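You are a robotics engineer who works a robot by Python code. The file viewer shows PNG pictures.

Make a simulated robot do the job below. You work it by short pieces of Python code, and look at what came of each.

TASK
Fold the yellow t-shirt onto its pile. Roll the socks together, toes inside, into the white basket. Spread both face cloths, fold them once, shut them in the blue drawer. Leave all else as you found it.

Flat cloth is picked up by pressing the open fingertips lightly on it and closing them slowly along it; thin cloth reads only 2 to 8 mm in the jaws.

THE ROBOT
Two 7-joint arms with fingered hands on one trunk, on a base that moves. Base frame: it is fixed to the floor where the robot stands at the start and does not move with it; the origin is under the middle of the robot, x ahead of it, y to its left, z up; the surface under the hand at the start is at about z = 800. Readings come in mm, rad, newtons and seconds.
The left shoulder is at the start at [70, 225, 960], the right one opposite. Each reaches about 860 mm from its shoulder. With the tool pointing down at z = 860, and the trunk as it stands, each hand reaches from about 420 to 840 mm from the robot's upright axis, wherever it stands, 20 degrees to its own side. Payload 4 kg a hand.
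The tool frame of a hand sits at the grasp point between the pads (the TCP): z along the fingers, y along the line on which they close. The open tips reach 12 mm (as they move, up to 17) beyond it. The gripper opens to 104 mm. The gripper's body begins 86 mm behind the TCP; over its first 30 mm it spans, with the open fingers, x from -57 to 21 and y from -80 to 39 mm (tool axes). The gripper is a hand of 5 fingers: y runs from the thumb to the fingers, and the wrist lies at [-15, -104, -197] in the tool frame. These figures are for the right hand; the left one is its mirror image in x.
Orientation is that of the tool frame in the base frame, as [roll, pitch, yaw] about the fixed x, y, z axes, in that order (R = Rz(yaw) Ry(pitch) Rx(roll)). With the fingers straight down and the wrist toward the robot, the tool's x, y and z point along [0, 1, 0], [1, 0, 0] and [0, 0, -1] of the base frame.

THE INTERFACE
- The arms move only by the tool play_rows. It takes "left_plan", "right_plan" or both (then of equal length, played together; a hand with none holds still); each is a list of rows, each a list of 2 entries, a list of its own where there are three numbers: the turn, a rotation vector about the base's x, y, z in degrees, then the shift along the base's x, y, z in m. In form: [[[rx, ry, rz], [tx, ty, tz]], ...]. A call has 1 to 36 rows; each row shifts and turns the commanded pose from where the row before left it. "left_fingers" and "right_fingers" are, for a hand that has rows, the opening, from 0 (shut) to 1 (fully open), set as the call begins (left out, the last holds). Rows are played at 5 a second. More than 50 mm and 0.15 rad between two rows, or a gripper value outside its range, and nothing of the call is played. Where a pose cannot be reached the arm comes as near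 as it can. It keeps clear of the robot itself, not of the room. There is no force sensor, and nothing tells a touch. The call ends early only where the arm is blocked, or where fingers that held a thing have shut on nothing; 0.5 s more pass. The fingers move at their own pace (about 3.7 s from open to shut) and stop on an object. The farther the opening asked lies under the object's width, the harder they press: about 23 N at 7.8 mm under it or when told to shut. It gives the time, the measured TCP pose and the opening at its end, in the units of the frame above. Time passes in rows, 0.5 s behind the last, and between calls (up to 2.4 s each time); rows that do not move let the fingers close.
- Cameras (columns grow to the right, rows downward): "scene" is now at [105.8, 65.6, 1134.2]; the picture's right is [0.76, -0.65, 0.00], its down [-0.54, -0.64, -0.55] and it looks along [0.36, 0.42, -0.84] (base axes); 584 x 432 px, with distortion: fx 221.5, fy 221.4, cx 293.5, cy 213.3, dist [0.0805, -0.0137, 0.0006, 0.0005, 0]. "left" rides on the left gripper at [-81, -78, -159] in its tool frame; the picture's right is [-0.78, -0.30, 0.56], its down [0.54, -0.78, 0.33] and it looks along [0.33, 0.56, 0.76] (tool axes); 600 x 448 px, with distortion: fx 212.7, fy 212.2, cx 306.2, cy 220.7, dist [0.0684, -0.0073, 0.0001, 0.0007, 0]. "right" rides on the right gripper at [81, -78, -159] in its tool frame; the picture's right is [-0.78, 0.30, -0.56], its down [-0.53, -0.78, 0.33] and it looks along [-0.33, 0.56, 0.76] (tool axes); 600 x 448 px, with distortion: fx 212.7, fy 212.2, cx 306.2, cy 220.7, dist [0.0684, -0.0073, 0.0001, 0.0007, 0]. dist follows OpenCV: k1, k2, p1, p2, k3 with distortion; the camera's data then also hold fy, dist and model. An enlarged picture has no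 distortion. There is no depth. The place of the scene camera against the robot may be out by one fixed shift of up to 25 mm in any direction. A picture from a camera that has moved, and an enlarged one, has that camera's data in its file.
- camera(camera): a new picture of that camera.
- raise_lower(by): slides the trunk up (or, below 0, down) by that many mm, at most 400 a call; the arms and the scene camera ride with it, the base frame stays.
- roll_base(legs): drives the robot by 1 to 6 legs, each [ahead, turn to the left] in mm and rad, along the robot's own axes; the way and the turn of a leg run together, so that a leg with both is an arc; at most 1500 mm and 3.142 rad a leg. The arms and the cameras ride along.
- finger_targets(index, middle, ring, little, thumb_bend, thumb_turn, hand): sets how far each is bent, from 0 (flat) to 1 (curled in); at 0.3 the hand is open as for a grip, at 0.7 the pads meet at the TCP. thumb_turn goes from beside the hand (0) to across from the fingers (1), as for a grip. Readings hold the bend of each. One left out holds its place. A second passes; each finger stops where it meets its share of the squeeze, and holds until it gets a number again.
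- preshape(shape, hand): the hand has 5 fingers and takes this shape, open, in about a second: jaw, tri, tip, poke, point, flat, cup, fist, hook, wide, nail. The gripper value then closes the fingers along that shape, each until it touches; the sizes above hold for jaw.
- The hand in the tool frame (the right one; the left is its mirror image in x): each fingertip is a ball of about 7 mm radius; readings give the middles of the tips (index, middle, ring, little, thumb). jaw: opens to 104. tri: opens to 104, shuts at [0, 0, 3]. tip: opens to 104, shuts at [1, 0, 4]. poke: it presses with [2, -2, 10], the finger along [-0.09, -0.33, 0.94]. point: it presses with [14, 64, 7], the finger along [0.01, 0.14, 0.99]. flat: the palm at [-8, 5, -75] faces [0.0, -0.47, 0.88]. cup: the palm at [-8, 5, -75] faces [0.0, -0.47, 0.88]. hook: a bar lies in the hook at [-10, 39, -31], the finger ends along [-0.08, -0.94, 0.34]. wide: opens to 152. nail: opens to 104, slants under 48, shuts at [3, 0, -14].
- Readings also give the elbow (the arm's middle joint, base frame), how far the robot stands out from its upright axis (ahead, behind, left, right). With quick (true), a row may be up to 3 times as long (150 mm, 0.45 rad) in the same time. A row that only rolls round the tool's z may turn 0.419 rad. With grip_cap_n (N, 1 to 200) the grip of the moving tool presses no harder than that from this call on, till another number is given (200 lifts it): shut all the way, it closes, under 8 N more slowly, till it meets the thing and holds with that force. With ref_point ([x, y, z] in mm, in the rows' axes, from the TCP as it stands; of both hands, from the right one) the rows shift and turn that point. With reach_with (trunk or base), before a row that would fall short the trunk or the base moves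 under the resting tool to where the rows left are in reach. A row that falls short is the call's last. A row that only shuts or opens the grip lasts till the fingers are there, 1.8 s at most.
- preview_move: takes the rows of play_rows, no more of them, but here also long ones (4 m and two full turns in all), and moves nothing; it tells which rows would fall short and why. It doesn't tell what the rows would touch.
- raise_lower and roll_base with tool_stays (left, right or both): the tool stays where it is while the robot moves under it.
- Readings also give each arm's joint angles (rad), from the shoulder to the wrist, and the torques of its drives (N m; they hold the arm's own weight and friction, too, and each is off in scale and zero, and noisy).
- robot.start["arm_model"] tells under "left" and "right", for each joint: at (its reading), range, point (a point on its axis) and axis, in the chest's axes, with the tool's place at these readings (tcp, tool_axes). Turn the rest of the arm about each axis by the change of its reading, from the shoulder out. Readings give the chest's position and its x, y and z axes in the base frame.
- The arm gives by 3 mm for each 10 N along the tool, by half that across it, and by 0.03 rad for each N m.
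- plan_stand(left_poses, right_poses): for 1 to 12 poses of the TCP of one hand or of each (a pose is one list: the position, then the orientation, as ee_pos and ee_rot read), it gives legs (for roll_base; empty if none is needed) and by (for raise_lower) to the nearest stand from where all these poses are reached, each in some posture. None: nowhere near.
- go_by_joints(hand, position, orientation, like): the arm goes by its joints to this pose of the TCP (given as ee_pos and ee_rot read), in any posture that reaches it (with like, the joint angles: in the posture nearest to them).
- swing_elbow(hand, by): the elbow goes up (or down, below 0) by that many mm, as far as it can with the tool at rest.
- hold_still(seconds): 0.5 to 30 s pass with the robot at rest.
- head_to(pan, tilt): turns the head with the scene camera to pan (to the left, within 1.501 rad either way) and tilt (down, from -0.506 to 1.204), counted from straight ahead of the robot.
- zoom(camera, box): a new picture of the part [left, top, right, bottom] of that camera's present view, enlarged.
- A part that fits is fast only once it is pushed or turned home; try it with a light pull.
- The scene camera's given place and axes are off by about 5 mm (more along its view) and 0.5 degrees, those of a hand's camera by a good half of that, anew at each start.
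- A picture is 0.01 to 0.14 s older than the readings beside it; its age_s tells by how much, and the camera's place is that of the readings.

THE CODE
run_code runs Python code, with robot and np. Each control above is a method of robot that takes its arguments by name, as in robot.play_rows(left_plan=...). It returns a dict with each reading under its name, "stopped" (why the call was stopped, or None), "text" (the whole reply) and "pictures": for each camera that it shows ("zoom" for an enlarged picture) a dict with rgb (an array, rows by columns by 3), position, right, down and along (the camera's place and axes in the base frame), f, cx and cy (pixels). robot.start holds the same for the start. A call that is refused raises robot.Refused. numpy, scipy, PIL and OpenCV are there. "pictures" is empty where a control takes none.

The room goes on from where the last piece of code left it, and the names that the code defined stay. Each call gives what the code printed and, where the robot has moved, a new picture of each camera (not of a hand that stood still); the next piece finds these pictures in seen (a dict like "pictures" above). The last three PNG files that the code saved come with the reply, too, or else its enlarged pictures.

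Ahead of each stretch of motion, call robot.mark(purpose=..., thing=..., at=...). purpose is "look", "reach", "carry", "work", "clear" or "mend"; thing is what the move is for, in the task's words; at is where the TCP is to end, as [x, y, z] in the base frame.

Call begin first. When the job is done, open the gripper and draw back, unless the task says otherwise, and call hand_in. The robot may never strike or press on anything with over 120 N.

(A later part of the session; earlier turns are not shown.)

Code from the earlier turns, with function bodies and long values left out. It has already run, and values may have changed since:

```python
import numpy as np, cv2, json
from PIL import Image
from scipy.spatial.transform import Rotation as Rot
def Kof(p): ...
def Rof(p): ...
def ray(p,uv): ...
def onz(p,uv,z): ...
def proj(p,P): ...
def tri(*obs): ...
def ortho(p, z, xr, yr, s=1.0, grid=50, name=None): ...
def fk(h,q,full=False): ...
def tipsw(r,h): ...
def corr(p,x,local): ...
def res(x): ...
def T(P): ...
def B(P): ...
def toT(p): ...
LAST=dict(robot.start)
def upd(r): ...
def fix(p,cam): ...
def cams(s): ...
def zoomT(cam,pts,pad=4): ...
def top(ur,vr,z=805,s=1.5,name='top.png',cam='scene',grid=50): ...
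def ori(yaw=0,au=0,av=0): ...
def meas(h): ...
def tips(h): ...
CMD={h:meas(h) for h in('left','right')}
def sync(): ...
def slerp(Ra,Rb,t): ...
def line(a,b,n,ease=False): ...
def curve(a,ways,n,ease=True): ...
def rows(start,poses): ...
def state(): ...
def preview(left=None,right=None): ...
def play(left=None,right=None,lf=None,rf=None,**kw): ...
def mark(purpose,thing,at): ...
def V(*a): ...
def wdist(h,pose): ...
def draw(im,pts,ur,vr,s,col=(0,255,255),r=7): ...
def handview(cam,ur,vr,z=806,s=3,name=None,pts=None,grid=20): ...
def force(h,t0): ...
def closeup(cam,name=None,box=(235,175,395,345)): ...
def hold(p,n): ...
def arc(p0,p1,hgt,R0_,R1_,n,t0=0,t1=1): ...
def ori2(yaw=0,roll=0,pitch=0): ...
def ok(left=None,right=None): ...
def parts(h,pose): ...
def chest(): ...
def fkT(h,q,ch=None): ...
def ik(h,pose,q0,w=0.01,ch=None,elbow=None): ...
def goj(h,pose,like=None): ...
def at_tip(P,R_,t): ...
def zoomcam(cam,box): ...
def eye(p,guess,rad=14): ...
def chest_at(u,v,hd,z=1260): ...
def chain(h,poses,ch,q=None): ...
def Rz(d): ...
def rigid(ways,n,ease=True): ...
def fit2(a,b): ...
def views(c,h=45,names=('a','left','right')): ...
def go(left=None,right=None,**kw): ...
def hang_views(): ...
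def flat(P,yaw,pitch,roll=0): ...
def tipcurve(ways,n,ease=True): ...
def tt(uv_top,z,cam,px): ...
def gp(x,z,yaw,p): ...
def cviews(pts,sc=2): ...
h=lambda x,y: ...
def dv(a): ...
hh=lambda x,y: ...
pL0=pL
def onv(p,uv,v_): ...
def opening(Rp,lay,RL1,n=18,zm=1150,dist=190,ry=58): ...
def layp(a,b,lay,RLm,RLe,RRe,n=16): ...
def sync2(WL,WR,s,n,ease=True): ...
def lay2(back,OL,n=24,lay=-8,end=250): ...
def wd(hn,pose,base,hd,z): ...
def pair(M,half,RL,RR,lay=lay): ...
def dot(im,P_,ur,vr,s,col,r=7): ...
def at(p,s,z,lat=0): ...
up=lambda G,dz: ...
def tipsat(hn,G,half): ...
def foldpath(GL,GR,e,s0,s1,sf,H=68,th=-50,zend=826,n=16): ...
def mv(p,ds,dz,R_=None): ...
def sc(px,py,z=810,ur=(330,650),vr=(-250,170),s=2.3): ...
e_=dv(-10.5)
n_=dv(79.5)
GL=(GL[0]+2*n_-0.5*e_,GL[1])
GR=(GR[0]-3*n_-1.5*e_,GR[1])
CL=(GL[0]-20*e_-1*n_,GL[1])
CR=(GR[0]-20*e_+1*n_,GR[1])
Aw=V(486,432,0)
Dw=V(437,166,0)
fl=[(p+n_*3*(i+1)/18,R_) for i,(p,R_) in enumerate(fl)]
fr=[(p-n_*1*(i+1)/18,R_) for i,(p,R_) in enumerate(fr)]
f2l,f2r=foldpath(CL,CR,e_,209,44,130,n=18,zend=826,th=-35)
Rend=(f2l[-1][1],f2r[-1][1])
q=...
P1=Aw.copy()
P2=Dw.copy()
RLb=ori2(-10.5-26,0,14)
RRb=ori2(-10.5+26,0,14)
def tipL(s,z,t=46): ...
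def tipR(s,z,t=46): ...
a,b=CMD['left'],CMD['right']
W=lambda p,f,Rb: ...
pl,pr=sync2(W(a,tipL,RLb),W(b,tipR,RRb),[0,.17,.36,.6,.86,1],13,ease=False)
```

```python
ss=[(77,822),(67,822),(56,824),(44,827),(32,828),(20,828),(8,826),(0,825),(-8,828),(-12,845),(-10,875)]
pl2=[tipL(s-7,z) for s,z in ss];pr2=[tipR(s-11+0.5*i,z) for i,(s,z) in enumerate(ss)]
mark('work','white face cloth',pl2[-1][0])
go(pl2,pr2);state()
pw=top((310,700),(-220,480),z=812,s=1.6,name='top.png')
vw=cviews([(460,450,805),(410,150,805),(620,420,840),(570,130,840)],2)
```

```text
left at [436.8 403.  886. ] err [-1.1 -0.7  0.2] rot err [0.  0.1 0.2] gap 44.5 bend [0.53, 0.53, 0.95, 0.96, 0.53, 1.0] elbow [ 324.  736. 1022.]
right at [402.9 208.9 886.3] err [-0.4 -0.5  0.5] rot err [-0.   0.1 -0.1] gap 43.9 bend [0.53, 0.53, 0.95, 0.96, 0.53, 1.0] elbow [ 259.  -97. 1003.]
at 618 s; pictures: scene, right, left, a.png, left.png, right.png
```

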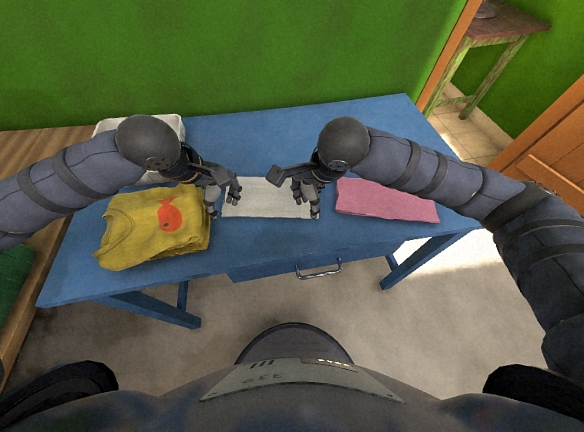

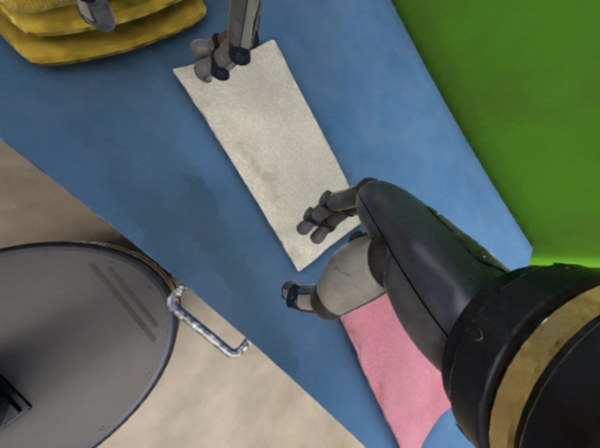

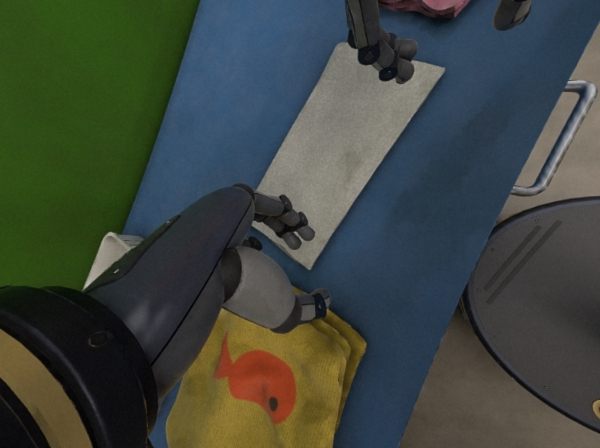

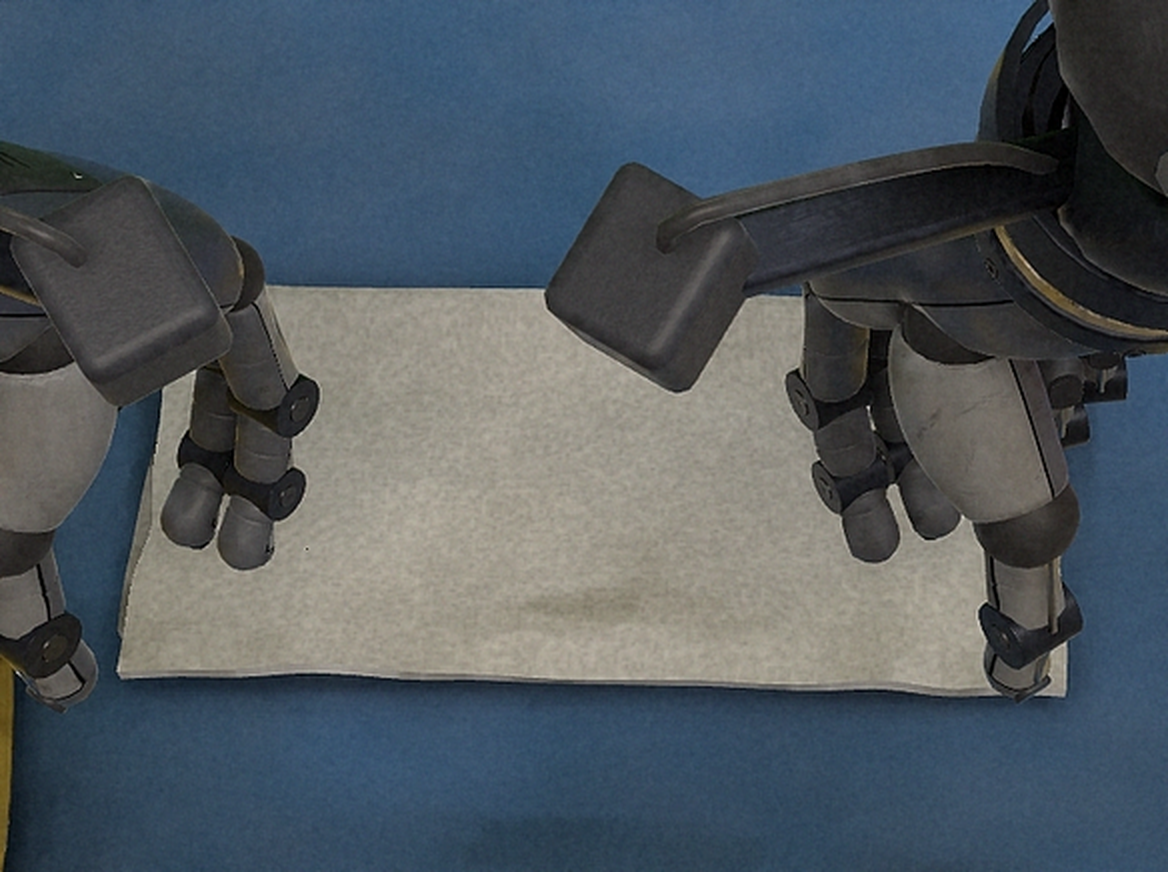

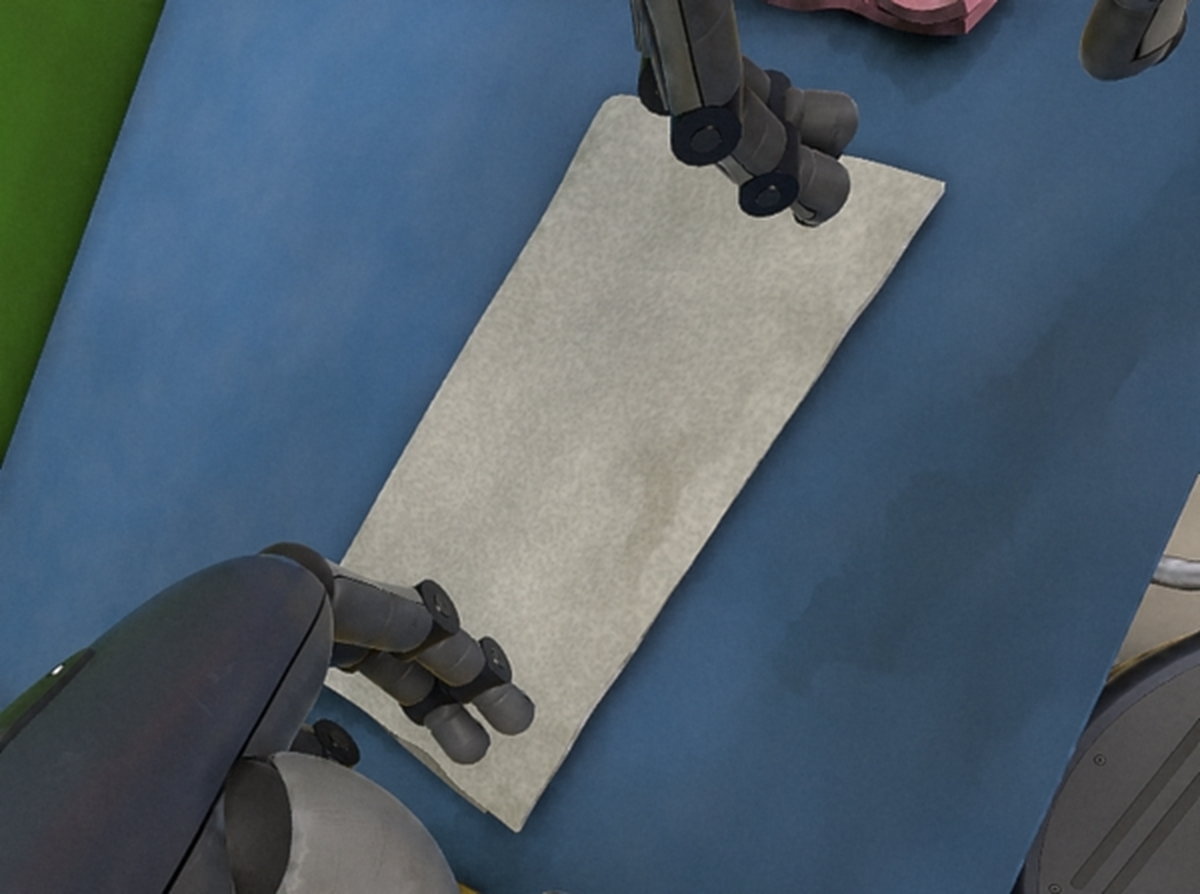

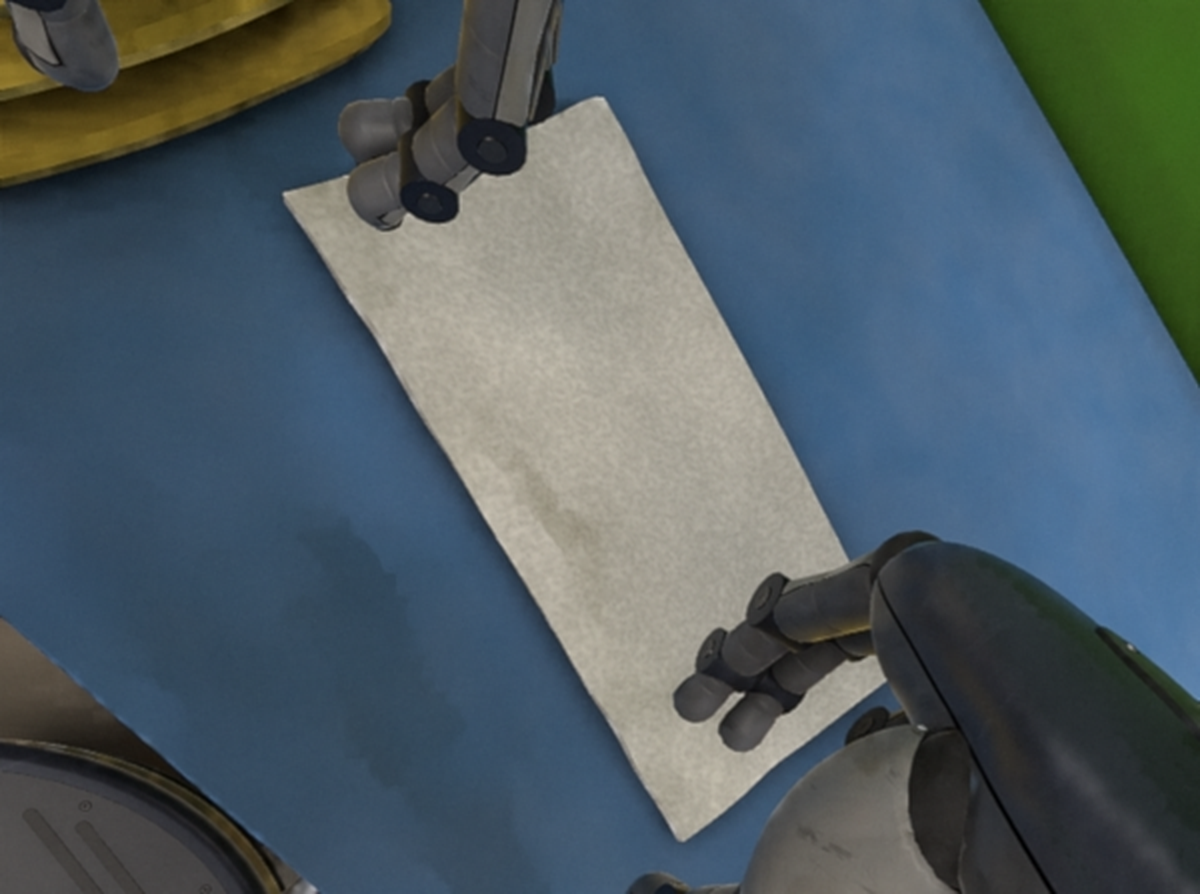

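```python
vw=cviews([(330,115,760),(330,265,760),(260,115,700),(260,265,700)],2)
p_=zoomT('scene',[(318,-60,800),(318,430,800),(300,-60,640),(300,430,640)])
Image.fromarray(p_['rgb']).resize((1168,864),Image.LANCZOS).save('top.png')
Image.fromarray(np.hstack([np.array(Image.open('left.png'))[:890],np.array(Image.open('right.png'))[:890]])).resize((1600,593)).save('b.png') if False else None
for n in('a','left','right'): Image.open(n+'.png').save(n+'.png')
```

```text
at 618 s; pictures: a.png, left.png, right.png
```

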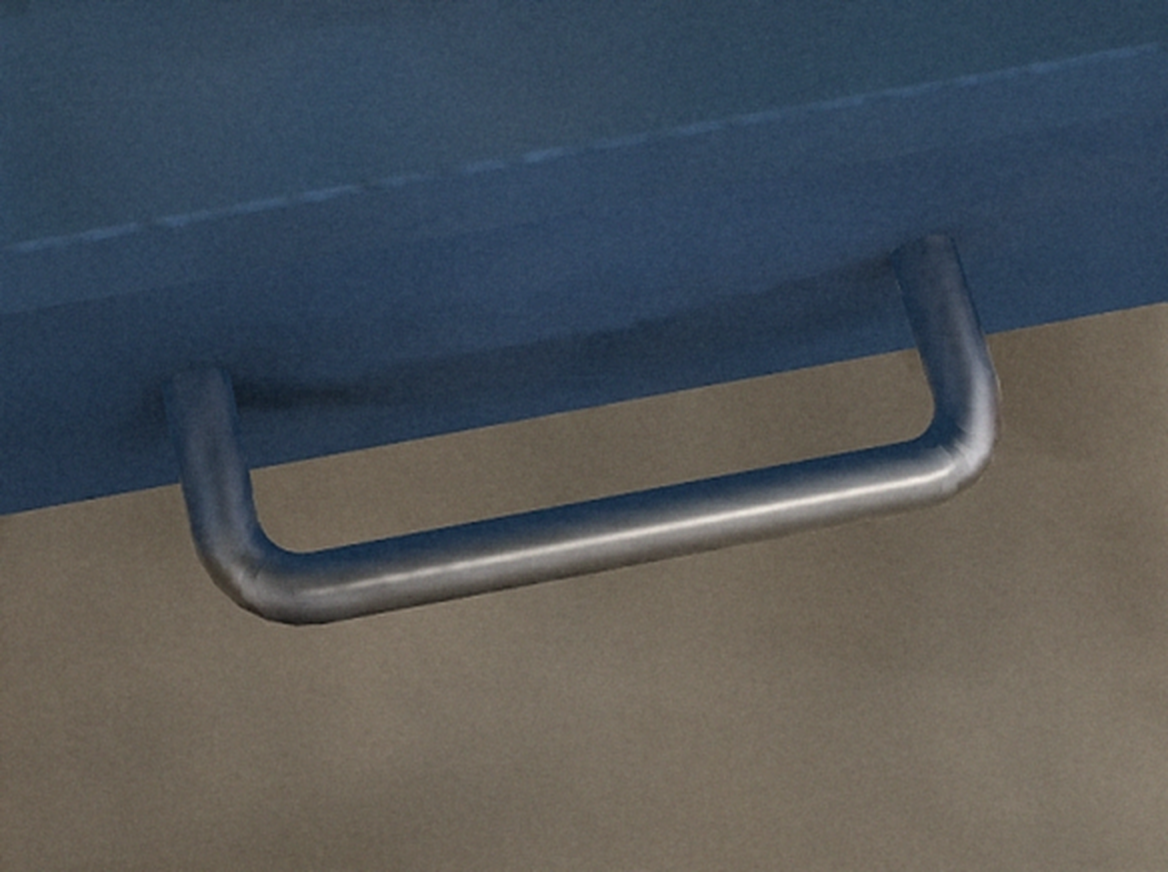

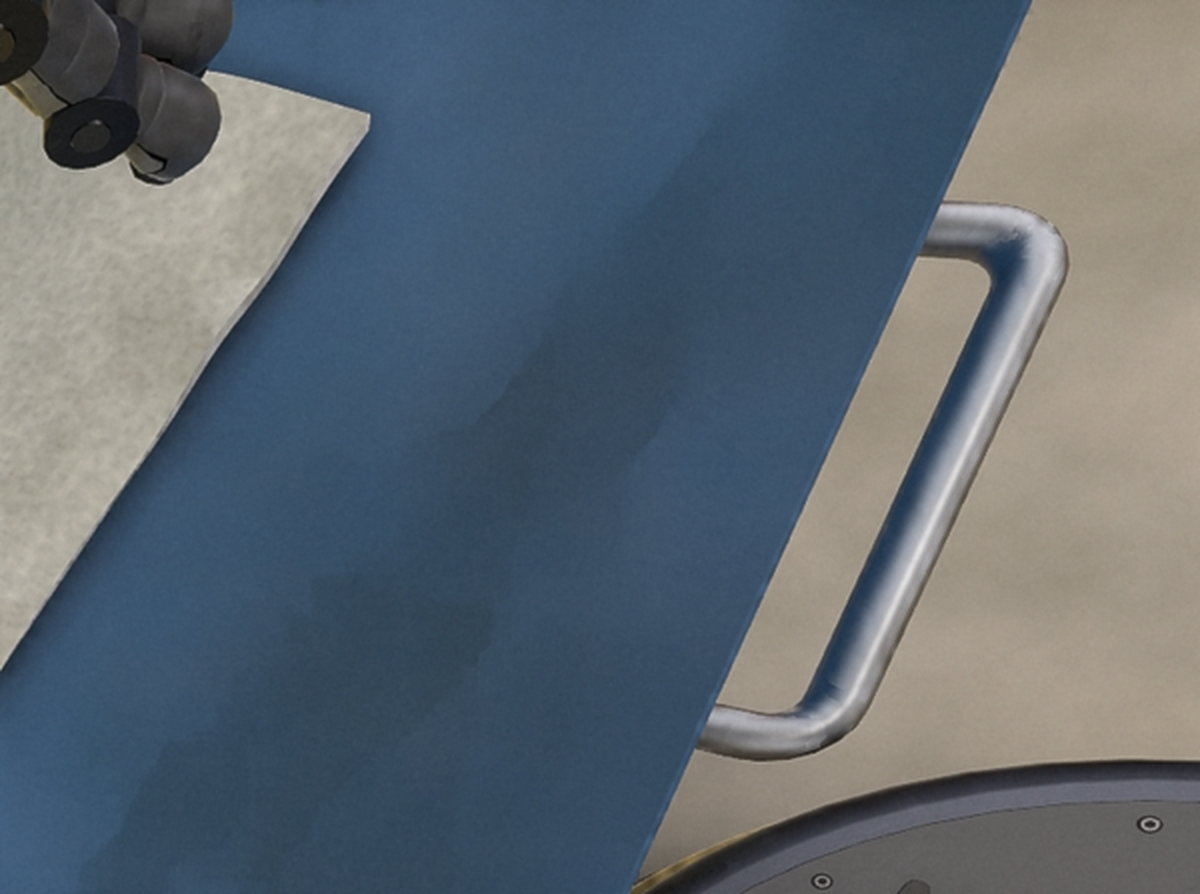

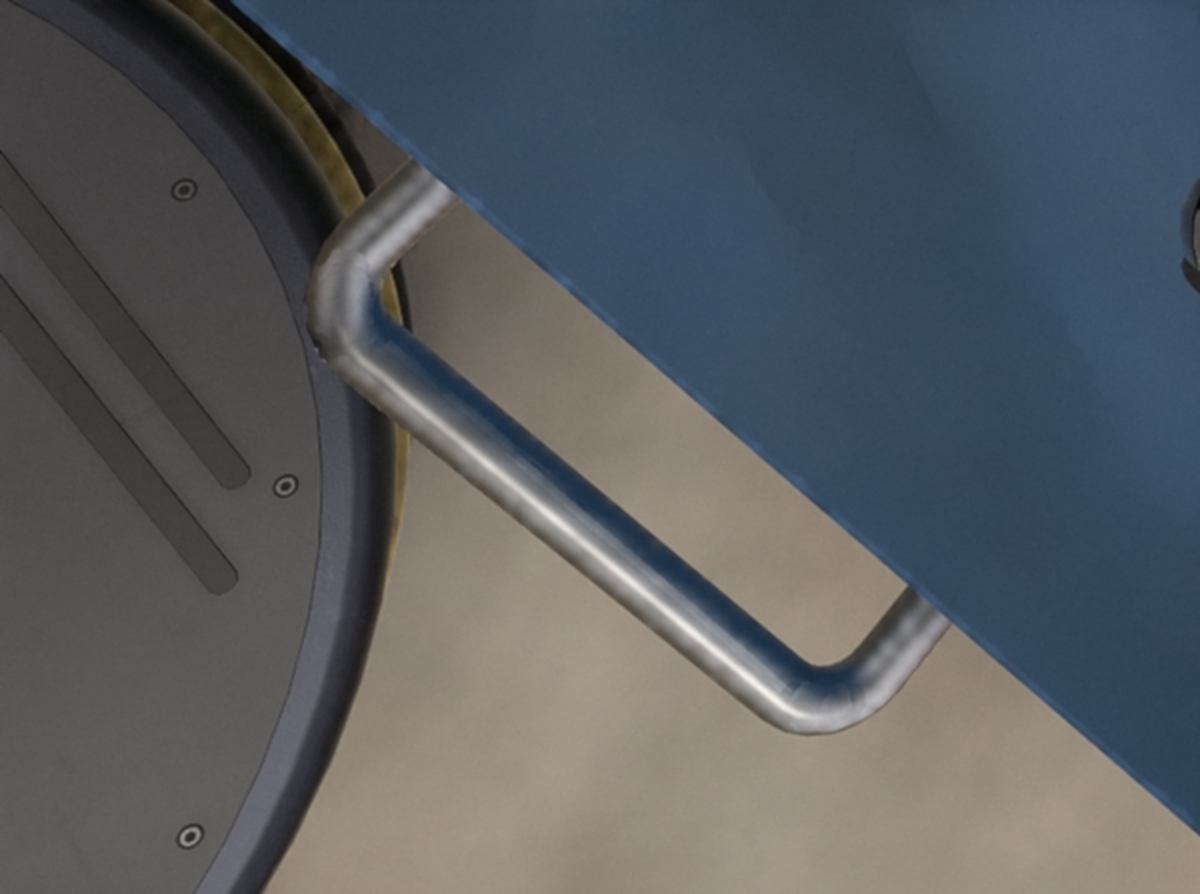

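View top.png

```text
The path top.png is not an absolute path, it should start with `/`. Maybe you meant /top.png?
```

```python
s_,l_,r_=vw['scene'],vw['left'],vw['right']
print('left bend',tri((s_,hh(245,570)),(l_,hh(815,730)),(r_,hh(345,295))))
print('right bend',tri((s_,hh(960,455)),(l_,hh(1025,245)),(r_,hh(815,700))))
def planeN(p,a,b):
    n=np.cross(ray(p,a)[0],ray(p,b)[0]);n/=np.linalg.norm(n);return n,n@np.array(p['position'])
pls=[planeN(s_,hh(350,582),hh(880,480)),planeN(l_,hh(1010,310),hh(850,670)),planeN(r_,hh(400,378),hh(760,668))]
for v_ in(150,190,230):
    A_=np.array([[n[0],n[2]] for n,d in pls]);b_=np.array([d-n[1]*v_ for n,d in pls]);x,res,_,_=np.linalg.lstsq(A_,b_,rcond=None);print(v_,x.round(1),(A_@x-b_).round(1))
zb=x[1]
print('posts',onz(s_,hh(198,392),zb).round(),onz(s_,hh(924,258),zb).round())
print('table edge',onz(r_,hh(460,200),800).round(),onz(r_,hh(950,622),800).round(),onz(l_,hh(940,205),800).round(),onz(s_,hh(530,158),800).round())
def onu(p,uv,u_):
    d_=ray(p,uv)[0];o=np.array(p['position']);return (o+d_*(u_-o[0])/d_[0]).round()
print('front bottom',[onu(s_,hh(600,404),u_) for u_ in(310,318,325)],'top',onu(s_,hh(60,302),318))
print('dia',np.linalg.norm(onz(r_,hh(550,535),zb)-onz(r_,hh(590,480),zb)))
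Image.open('top.png').save('top.png')
```

```text
left bend (array([289. , 246. , 724.7]), [2.0, 1.4, 1.7])
right bend (array([288.7, 131.5, 719.3]), [1.7, 2.9, 1.7])
150 [286.5 715.9] [-0.  0.  0.]
190 [286.  716.7] [ 0. -0. -0.]
230 [285.5 717.6] [ 0. -0. -0.]
posts [320. 249. 718.] [320. 128. 718.]
table edge [319. 251. 800.] [320. 158. 800.] [319. 177. 800.] [317. 202. 800.]
front bottom [array([310., 184., 706.]), array([318., 180., 681.]), array([325., 176., 659.])] top [318. 271. 773.]
dia 10.025310341851911
at 618 s; pictures: top.png
```

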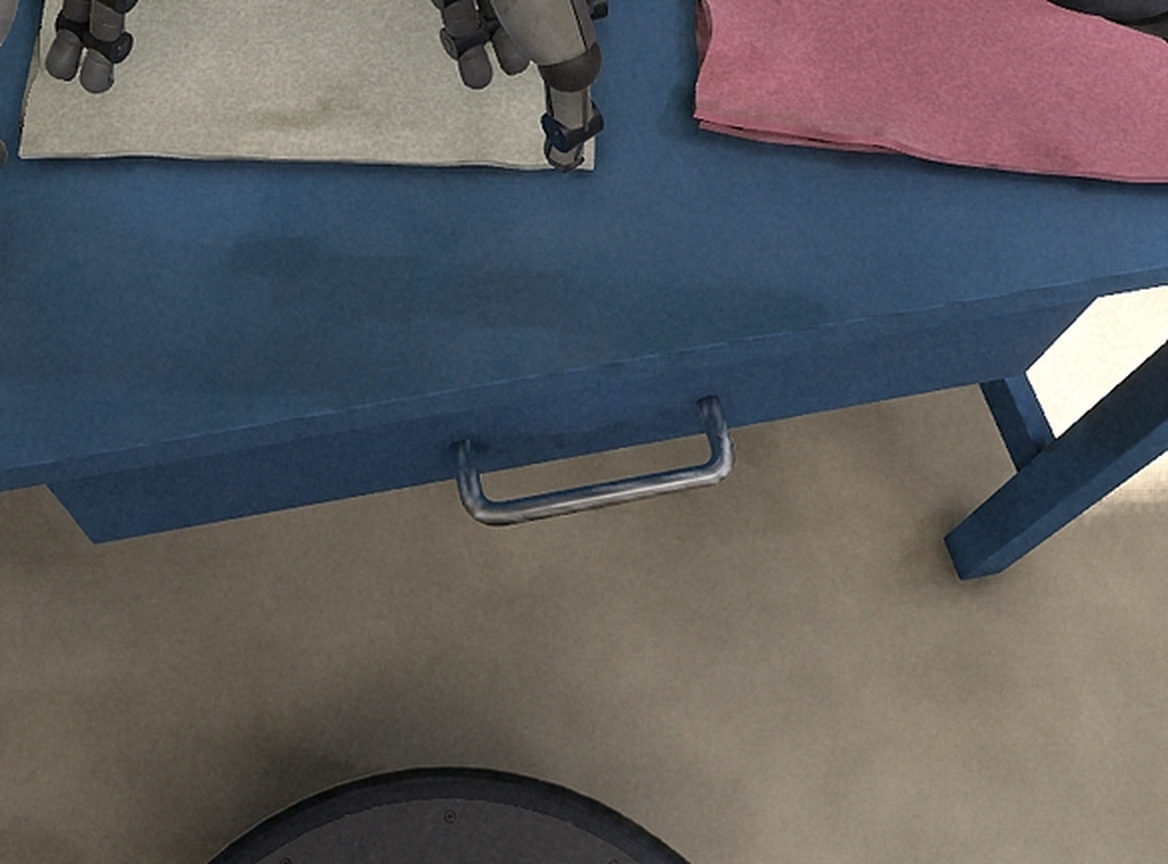

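```python
def asif(poses,base,hd):
    C0,R0_=chest();h0=np.degrees(np.arctan2(R0_[1,0],R0_[0,0]));Rr_=Rz(h0-hd)
    return [(V(C0[0],C0[1],0)+Rr_@(np.array(p)-V(*base,0)),Rr_@R_) for p,R_ in poses]
def thru(start,ways,step=40):
    out=[];a=start
    for w in ways:
        n=int(max(np.linalg.norm(w[0]-a[0])/step,Rot.from_matrix(w[1]@a[1].T).magnitude()/0.14))+1
        out+=line(a,w,n);a=w
    return out
def okfull(left=None,right=None):
    kw={h_+'_plan':rows(CMD[h_],p) for h_,p in(('left',left),('right',right)) if p}
    return [l[:330] for l in robot.preview_move(**kw)['text'].split('\n') if 'fingertips' not in l and 'pictures' not in l]
for base,hd in(((-165,350),-15),((-165,316),0)):
    for yaw in(0,15):
        Rh=ori2(yaw,0,-35)
        ws=asif([(V(270,189,860),ori2(yaw,0,-20)),(V(285,189,760),Rh),(V(291,189,711),Rh)]+[(V(u_,189,711),Rh) for u_ in(240,190,150,110,75)],base,hd)
        print(base,hd,yaw,okfull(right=ws))
pr_=fix(robot.camera(camera='right')['pictures']['right'],'right')
print({k:v for k,v in robot.start.items() if k not in('pictures','arm_model','text')}.keys())
Image.fromarray(pr_['rgb']).resize((1200,896),Image.LANCZOS).save('right.png')
print(onz(pr_,(31,398),250).round(),onz(pr_,(5,372),250).round(),onz(pr_,(5,428),250).round())
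```

```text
(-165, 350) -15 0 ['every row is in reach']
(-165, 350) -15 15 ['every row is in reach']
(-165, 316) 0 0 ['every row is in reach']
(-165, 316) 0 15 ['every row is in reach']
dict_keys(['stopped', 'clock', 'left_ee_pos', 'left_ee_rot', 'left_finger_gap', 'left_shape', 'left_bend', 'left_fingertips', 'left_joint angles', 'left_joint torques', 'left_elbow', 'right_ee_pos', 'right_ee_rot', 'right_finger_gap', 'right_shape', 'right_bend', 'right_fingertips', 'right_joint angles', 'right_joint torques', 'right_elbow', 'trunk travel left (down, up)', 'robot x, y, heading', 'stands out', 'chest position', 'chest axes', 'head pan, tilt'])
[-79. 255. 250.] [-65. 334. 250.] [-132.  242.  250.]
at 618 s; pictures: scene, right.png
```

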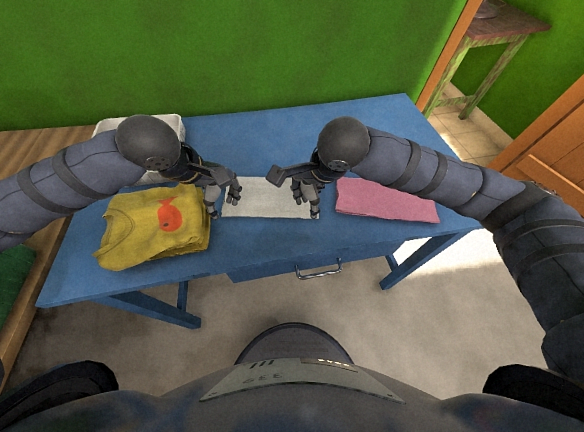

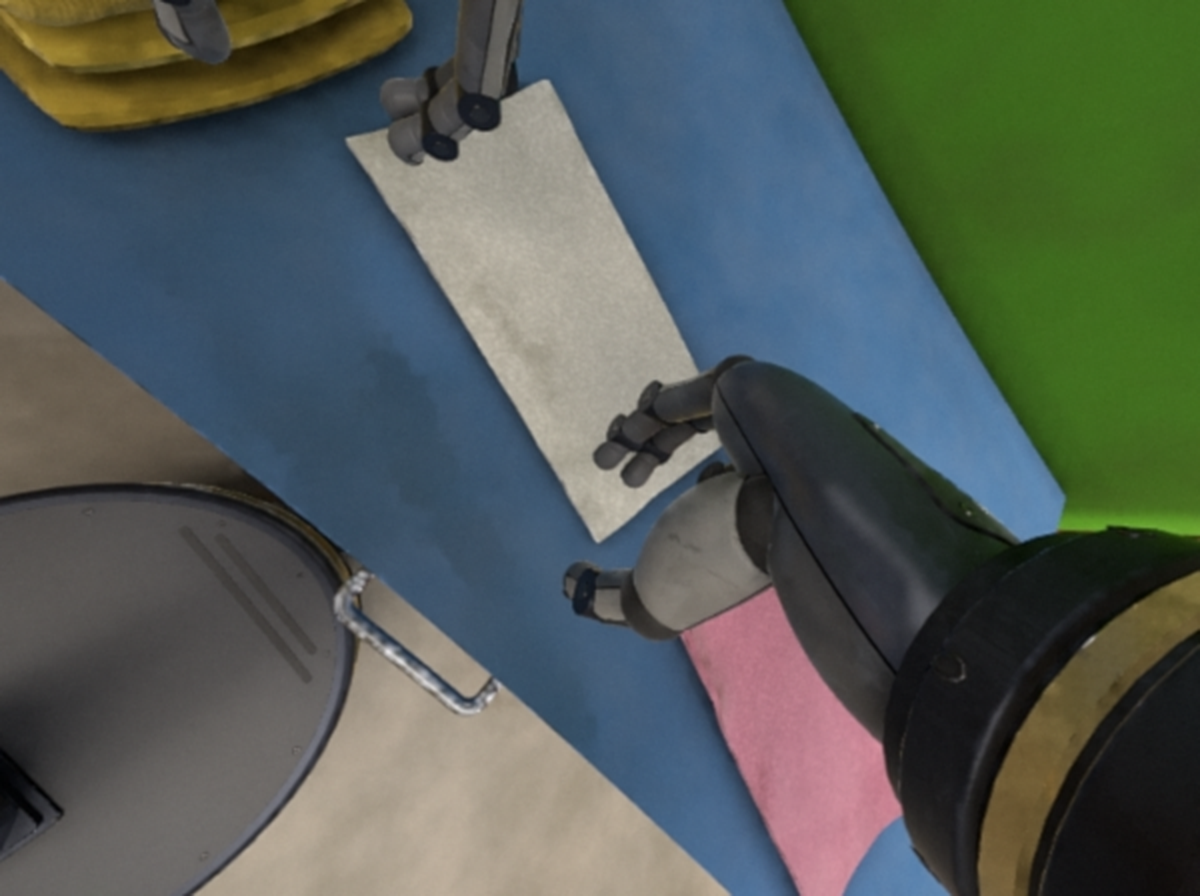

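```python
for base,hd in(((-165,350),-15),((-150,345),-15)):
    for nm,Lp,Rp,ly in(('white',(577,385),(537,178),-10.5),('pink',(518,62),(445,-140),-18)):
        wl=[(V(*Lp,860),ori2(ly-18,0,0)),(V(*Lp,815),ori2(ly-18,0,0)),(V(*Lp,960),ori2(ly-18,0,0)),(V(250,292,940),ori2(-20,0,8)),(V(165,292,800),ori2(-20,0,15)),(V(210,292,735),ori2(-20,0,8)),(V(260,292,698),ori2(-20,0,0))]
        wr=[(V(*Rp,860),ori2(ly+18,0,0)),(V(*Rp,815),ori2(ly+18,0,0)),(V(*Rp,960),ori2(ly+18,0,0)),(V(250,82,940),ori2(20,0,8)),(V(165,82,800),ori2(20,0,15)),(V(210,82,735),ori2(20,0,8)),(V(260,82,698),ori2(20,0,0))]
        print(base,hd,nm,okfull(asif(wl,base,hd),asif(wr,base,hd)),wd('left',wl[1],base,hd,1135),wd('right',wr[1],base,hd,1135))
```

```text
(-165, 350) -15 white ['every row is in reach'] 516 565
(-165, 350) -15 pink ['left hand would fall short: row 2 (row 2: the arm is stretched; short by 22.0 mm and 0.0 rad; another posture of the arm reaches the last pose; with reach_with the robot looks for a place from which the rows are in reach)'] 608 542
(-150, 345) -15 white ['every row is in reach'] 501 551
(-150, 345) -15 pink ['every row is in reach'] 593 527
at 618 s; pictures: scene
```

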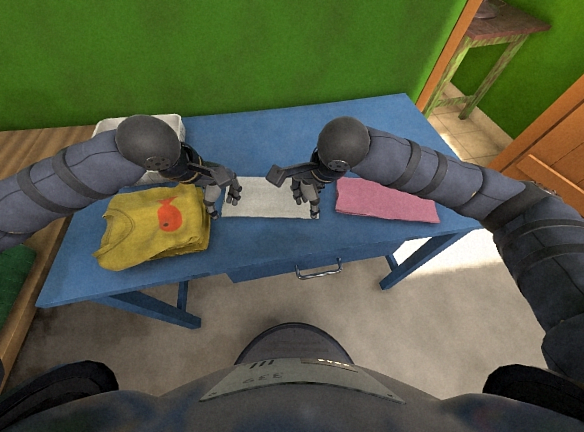

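```python
print('behind',onz(pL0,hh(935,885),0).round(),onz(pL0,hh(700,545),0).round())
Rh=ori2(0,0,-35)
HG=(V(291,189,711),Rh)
mark('reach','blue drawer',HG[0])
assert onz(pL0,hh(935,885),0)[0]<-600 or abs(onz(pL0,hh(935,885),0)[1]-350)>450
upd(robot.roll_base(legs=[[-142,-0.145]],tool_stays='left'));sync();state()
print(chest()[0].round(),np.degrees(np.arctan2(chest()[1][1,0],chest()[1][0,0])).round(1))
pr=curve(CMD['right'],[(V(268,189,815),ori2(0,0,-20)),(V(279,189,758),Rh)],10)
go(right=pr,rf=0.3);state()
vw=cviews([(330,115,790),(330,265,790),(240,115,690),(240,265,690)],2)
```

```text
behind [-977. -248.    0.] [-1436. -1626.     0.]
left at [437.6 402.3 886.2] err [0. 0. 0.] rot err [0. 0. 0.] gap 44.5 bend [0.53, 0.53, 0.95, 0.96, 0.53, 1.0] elbow [ 255.  708. 1030.]
right at [246.6 186.2 886.2] err [0. 0. 0.] rot err [0. 0. 0.] gap 43.9 bend [0.53, 0.53, 0.95, 0.96, 0.53, 1.0] elbow [  59.  -96. 1002.]
[-151.  352. 1134.] -19.1
left at [437.5 402.4 886.2] err [-0.1  0.   0. ] rot err [0. 0. 0.] gap 44.5 bend [0.53, 0.53, 0.95, 0.96, 0.53, 1.0] elbow [ 254.  708. 1029.]
right at [278.5 189.5 757. ] err [-0.5  0.5 -1. ] rot err [-0.1  0.1  0.2] gap 30.8 bend [0.58, 0.58, 0.95, 0.96, 0.58, 1.0] elbow [-65. -98. 899.]
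at 624 s; pictures: scene, right, a.png, left.png, right.png
```

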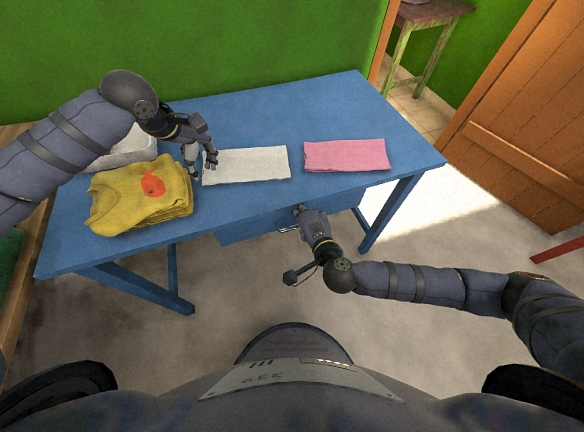

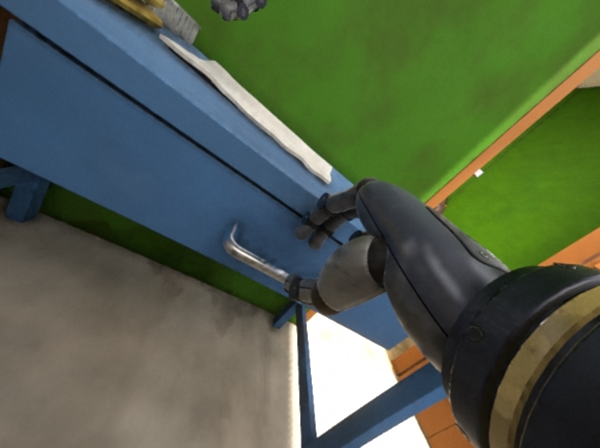

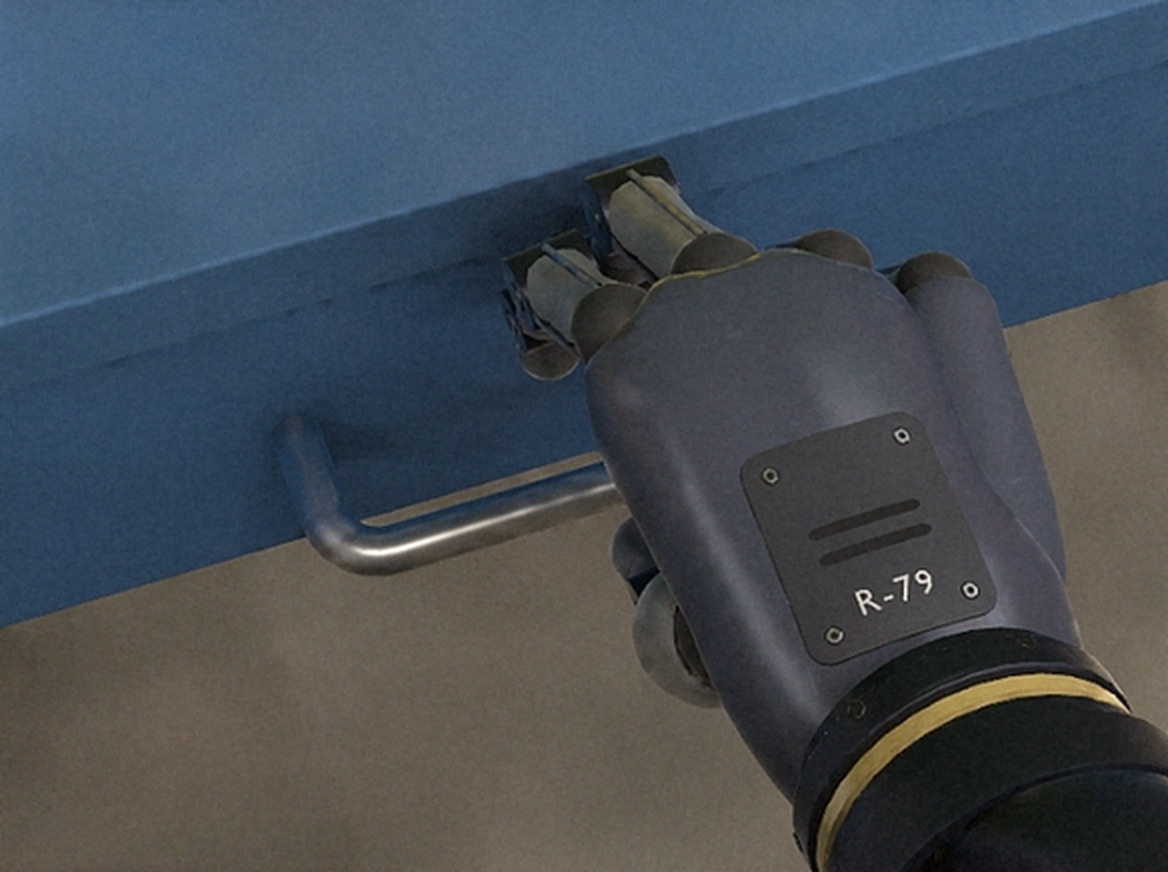

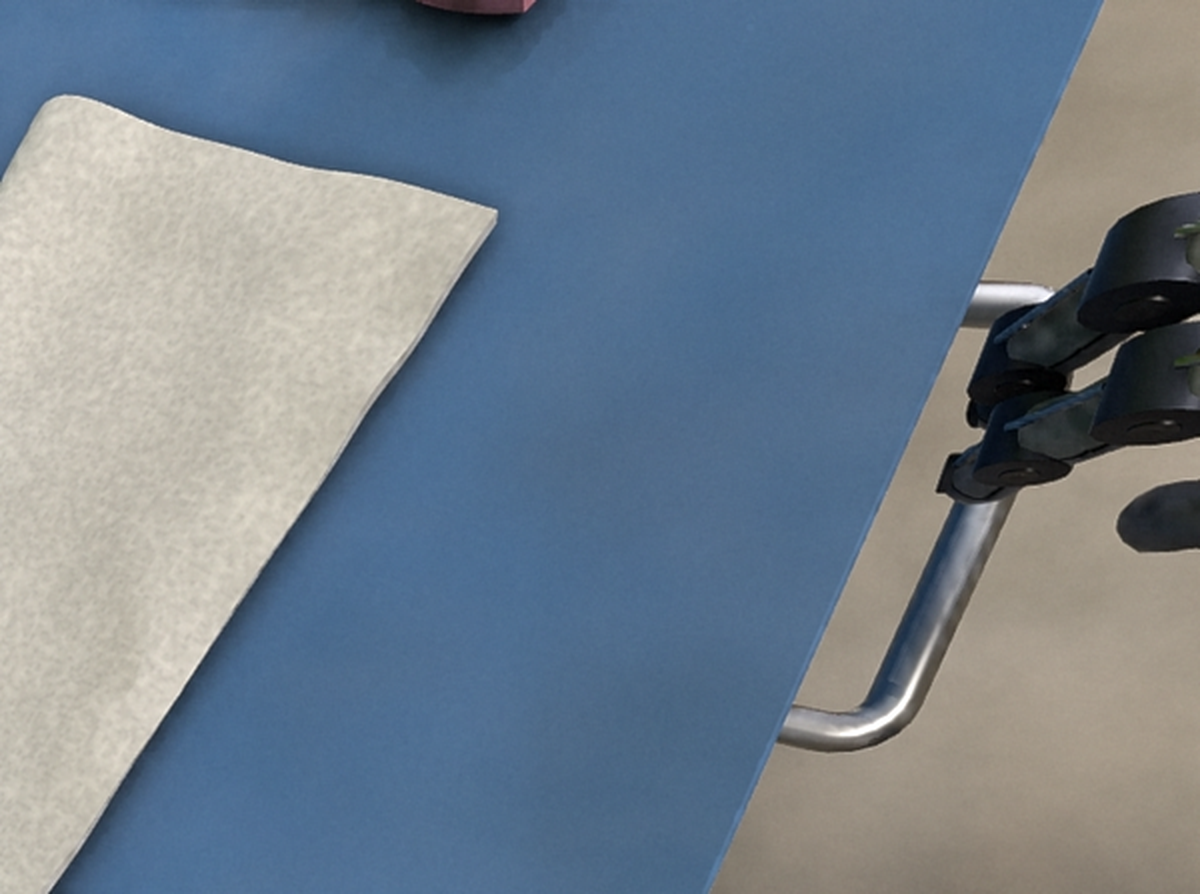

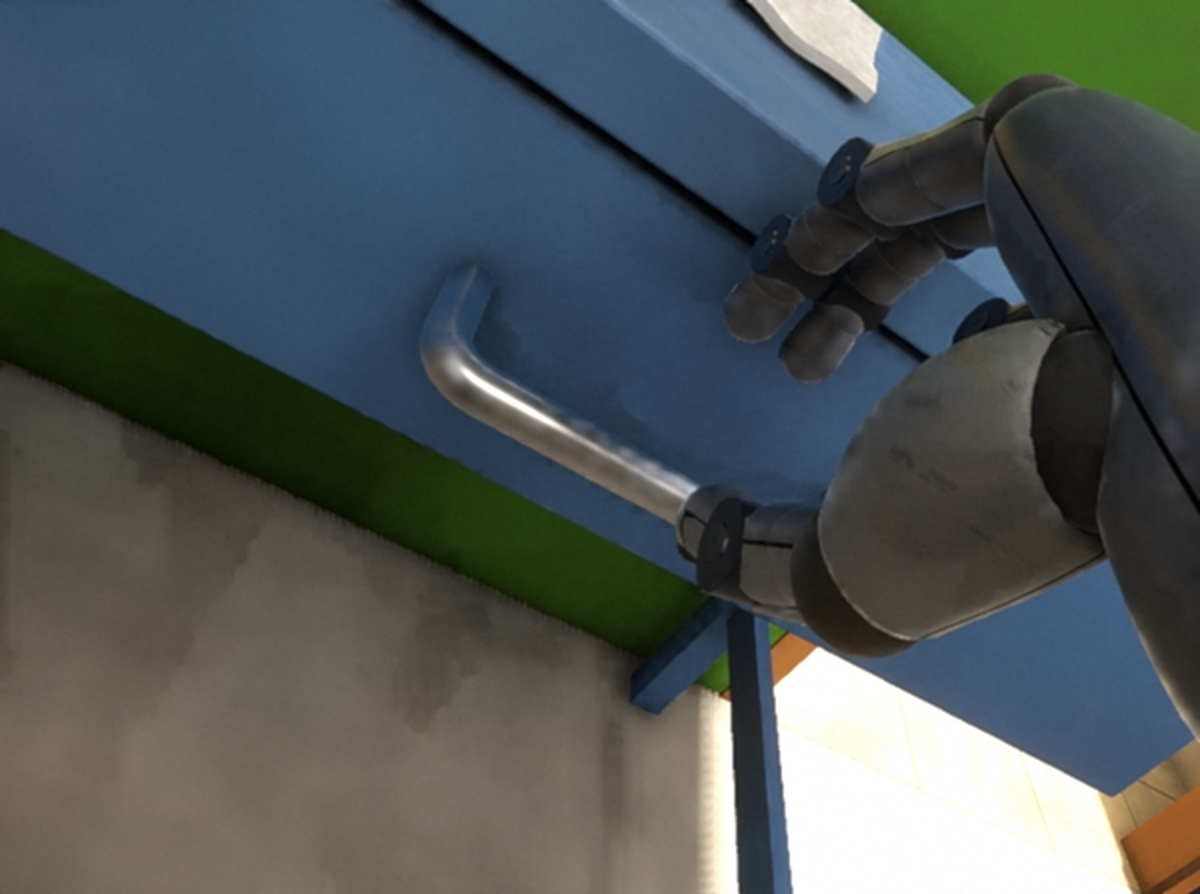

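```python
s2,l2,r2=vw['scene'],vw['left'],vw['right']
pls2=pls+[planeN(r2,hh(500,407),hh(670,493)),planeN(l2,hh(980,515),hh(905,675)),planeN(s2,hh(420,541),hh(590,493))]
A_=np.array([[n[0],n[2]] for n,d in pls2]);b_=np.array([d-n[1]*200 for n,d in pls2]);x=np.linalg.lstsq(A_,b_,rcond=None)[0];print(x.round(1),(A_@x-b_).round(1))
print('post foot',tri((r2,hh(468,290)),(s2,hh(298,440))),'gap line',onu(r2,hh(560,110),320),'bottom',onu(r2,hh(300,380),320),onu(r2,hh(1112,795),320))
ub,zb=x
HG=(V(ub+4,189,zb-7),Rh)
pr=curve(CMD['right'],[(V(ub-2,189,zb+14),Rh),(V(ub-1,189,zb+1),Rh),HG],6)
mark('reach','blue drawer',HG[0])
go(right=pr);state()
go(right=hold(HG,4),rf=0,grip_cap_n=30);state();print(tips('right').round()[[0,1,4]])
vw=cviews([(330,115,790),(330,265,790),(240,115,690),(240,265,690)],2)
```

```text
[286.1 721.9] [-1.6 -0.8  0.5  1.5 -0.2 -1. ]
post foot (array([317.2, 250.1, 724.3]), [0.7, 0.7]) gap line [320. 256. 774.] bottom [320. 269. 676.] [320. -40. 679.]
left at [437.6 402.2 886.5] err [-0.  -0.1  0.3] rot err [0. 0. 0.] gap 44.5 bend [0.53, 0.53, 0.95, 0.96, 0.53, 1.0] elbow [ 254.  708. 1030.]
right at [289.9 188.9 715.1] err [-0.3 -0.1  0.2] rot err [-0.1  0.2  0.1] gap 30.6 bend [0.58, 0.58, 0.95, 0.96, 0.58, 1.0] elbow [-66. -85. 889.]
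left at [438.6 402.6 885.5] err [ 1.   0.2 -0.7] rot err [0.1 0.1 0. ] gap 44.5 bend [0.53, 0.53, 0.95, 0.96, 0.53, 1.0] elbow [ 254.  708. 1030.]
right at [292.1 189.4 711.7] err [ 2.   0.4 -3.2] rot err [-0.1  0.5  0.2] gap 0.0 bend [0.7, 0.71, 0.99, 1.0, 0.7, 1.0] elbow [-65. -84. 888.]
[[300. 193. 712.]
 [295. 181. 710.]
 [290. 189. 709.]]
at 628 s; pictures: scene, right, a.png, left.png, right.png
```

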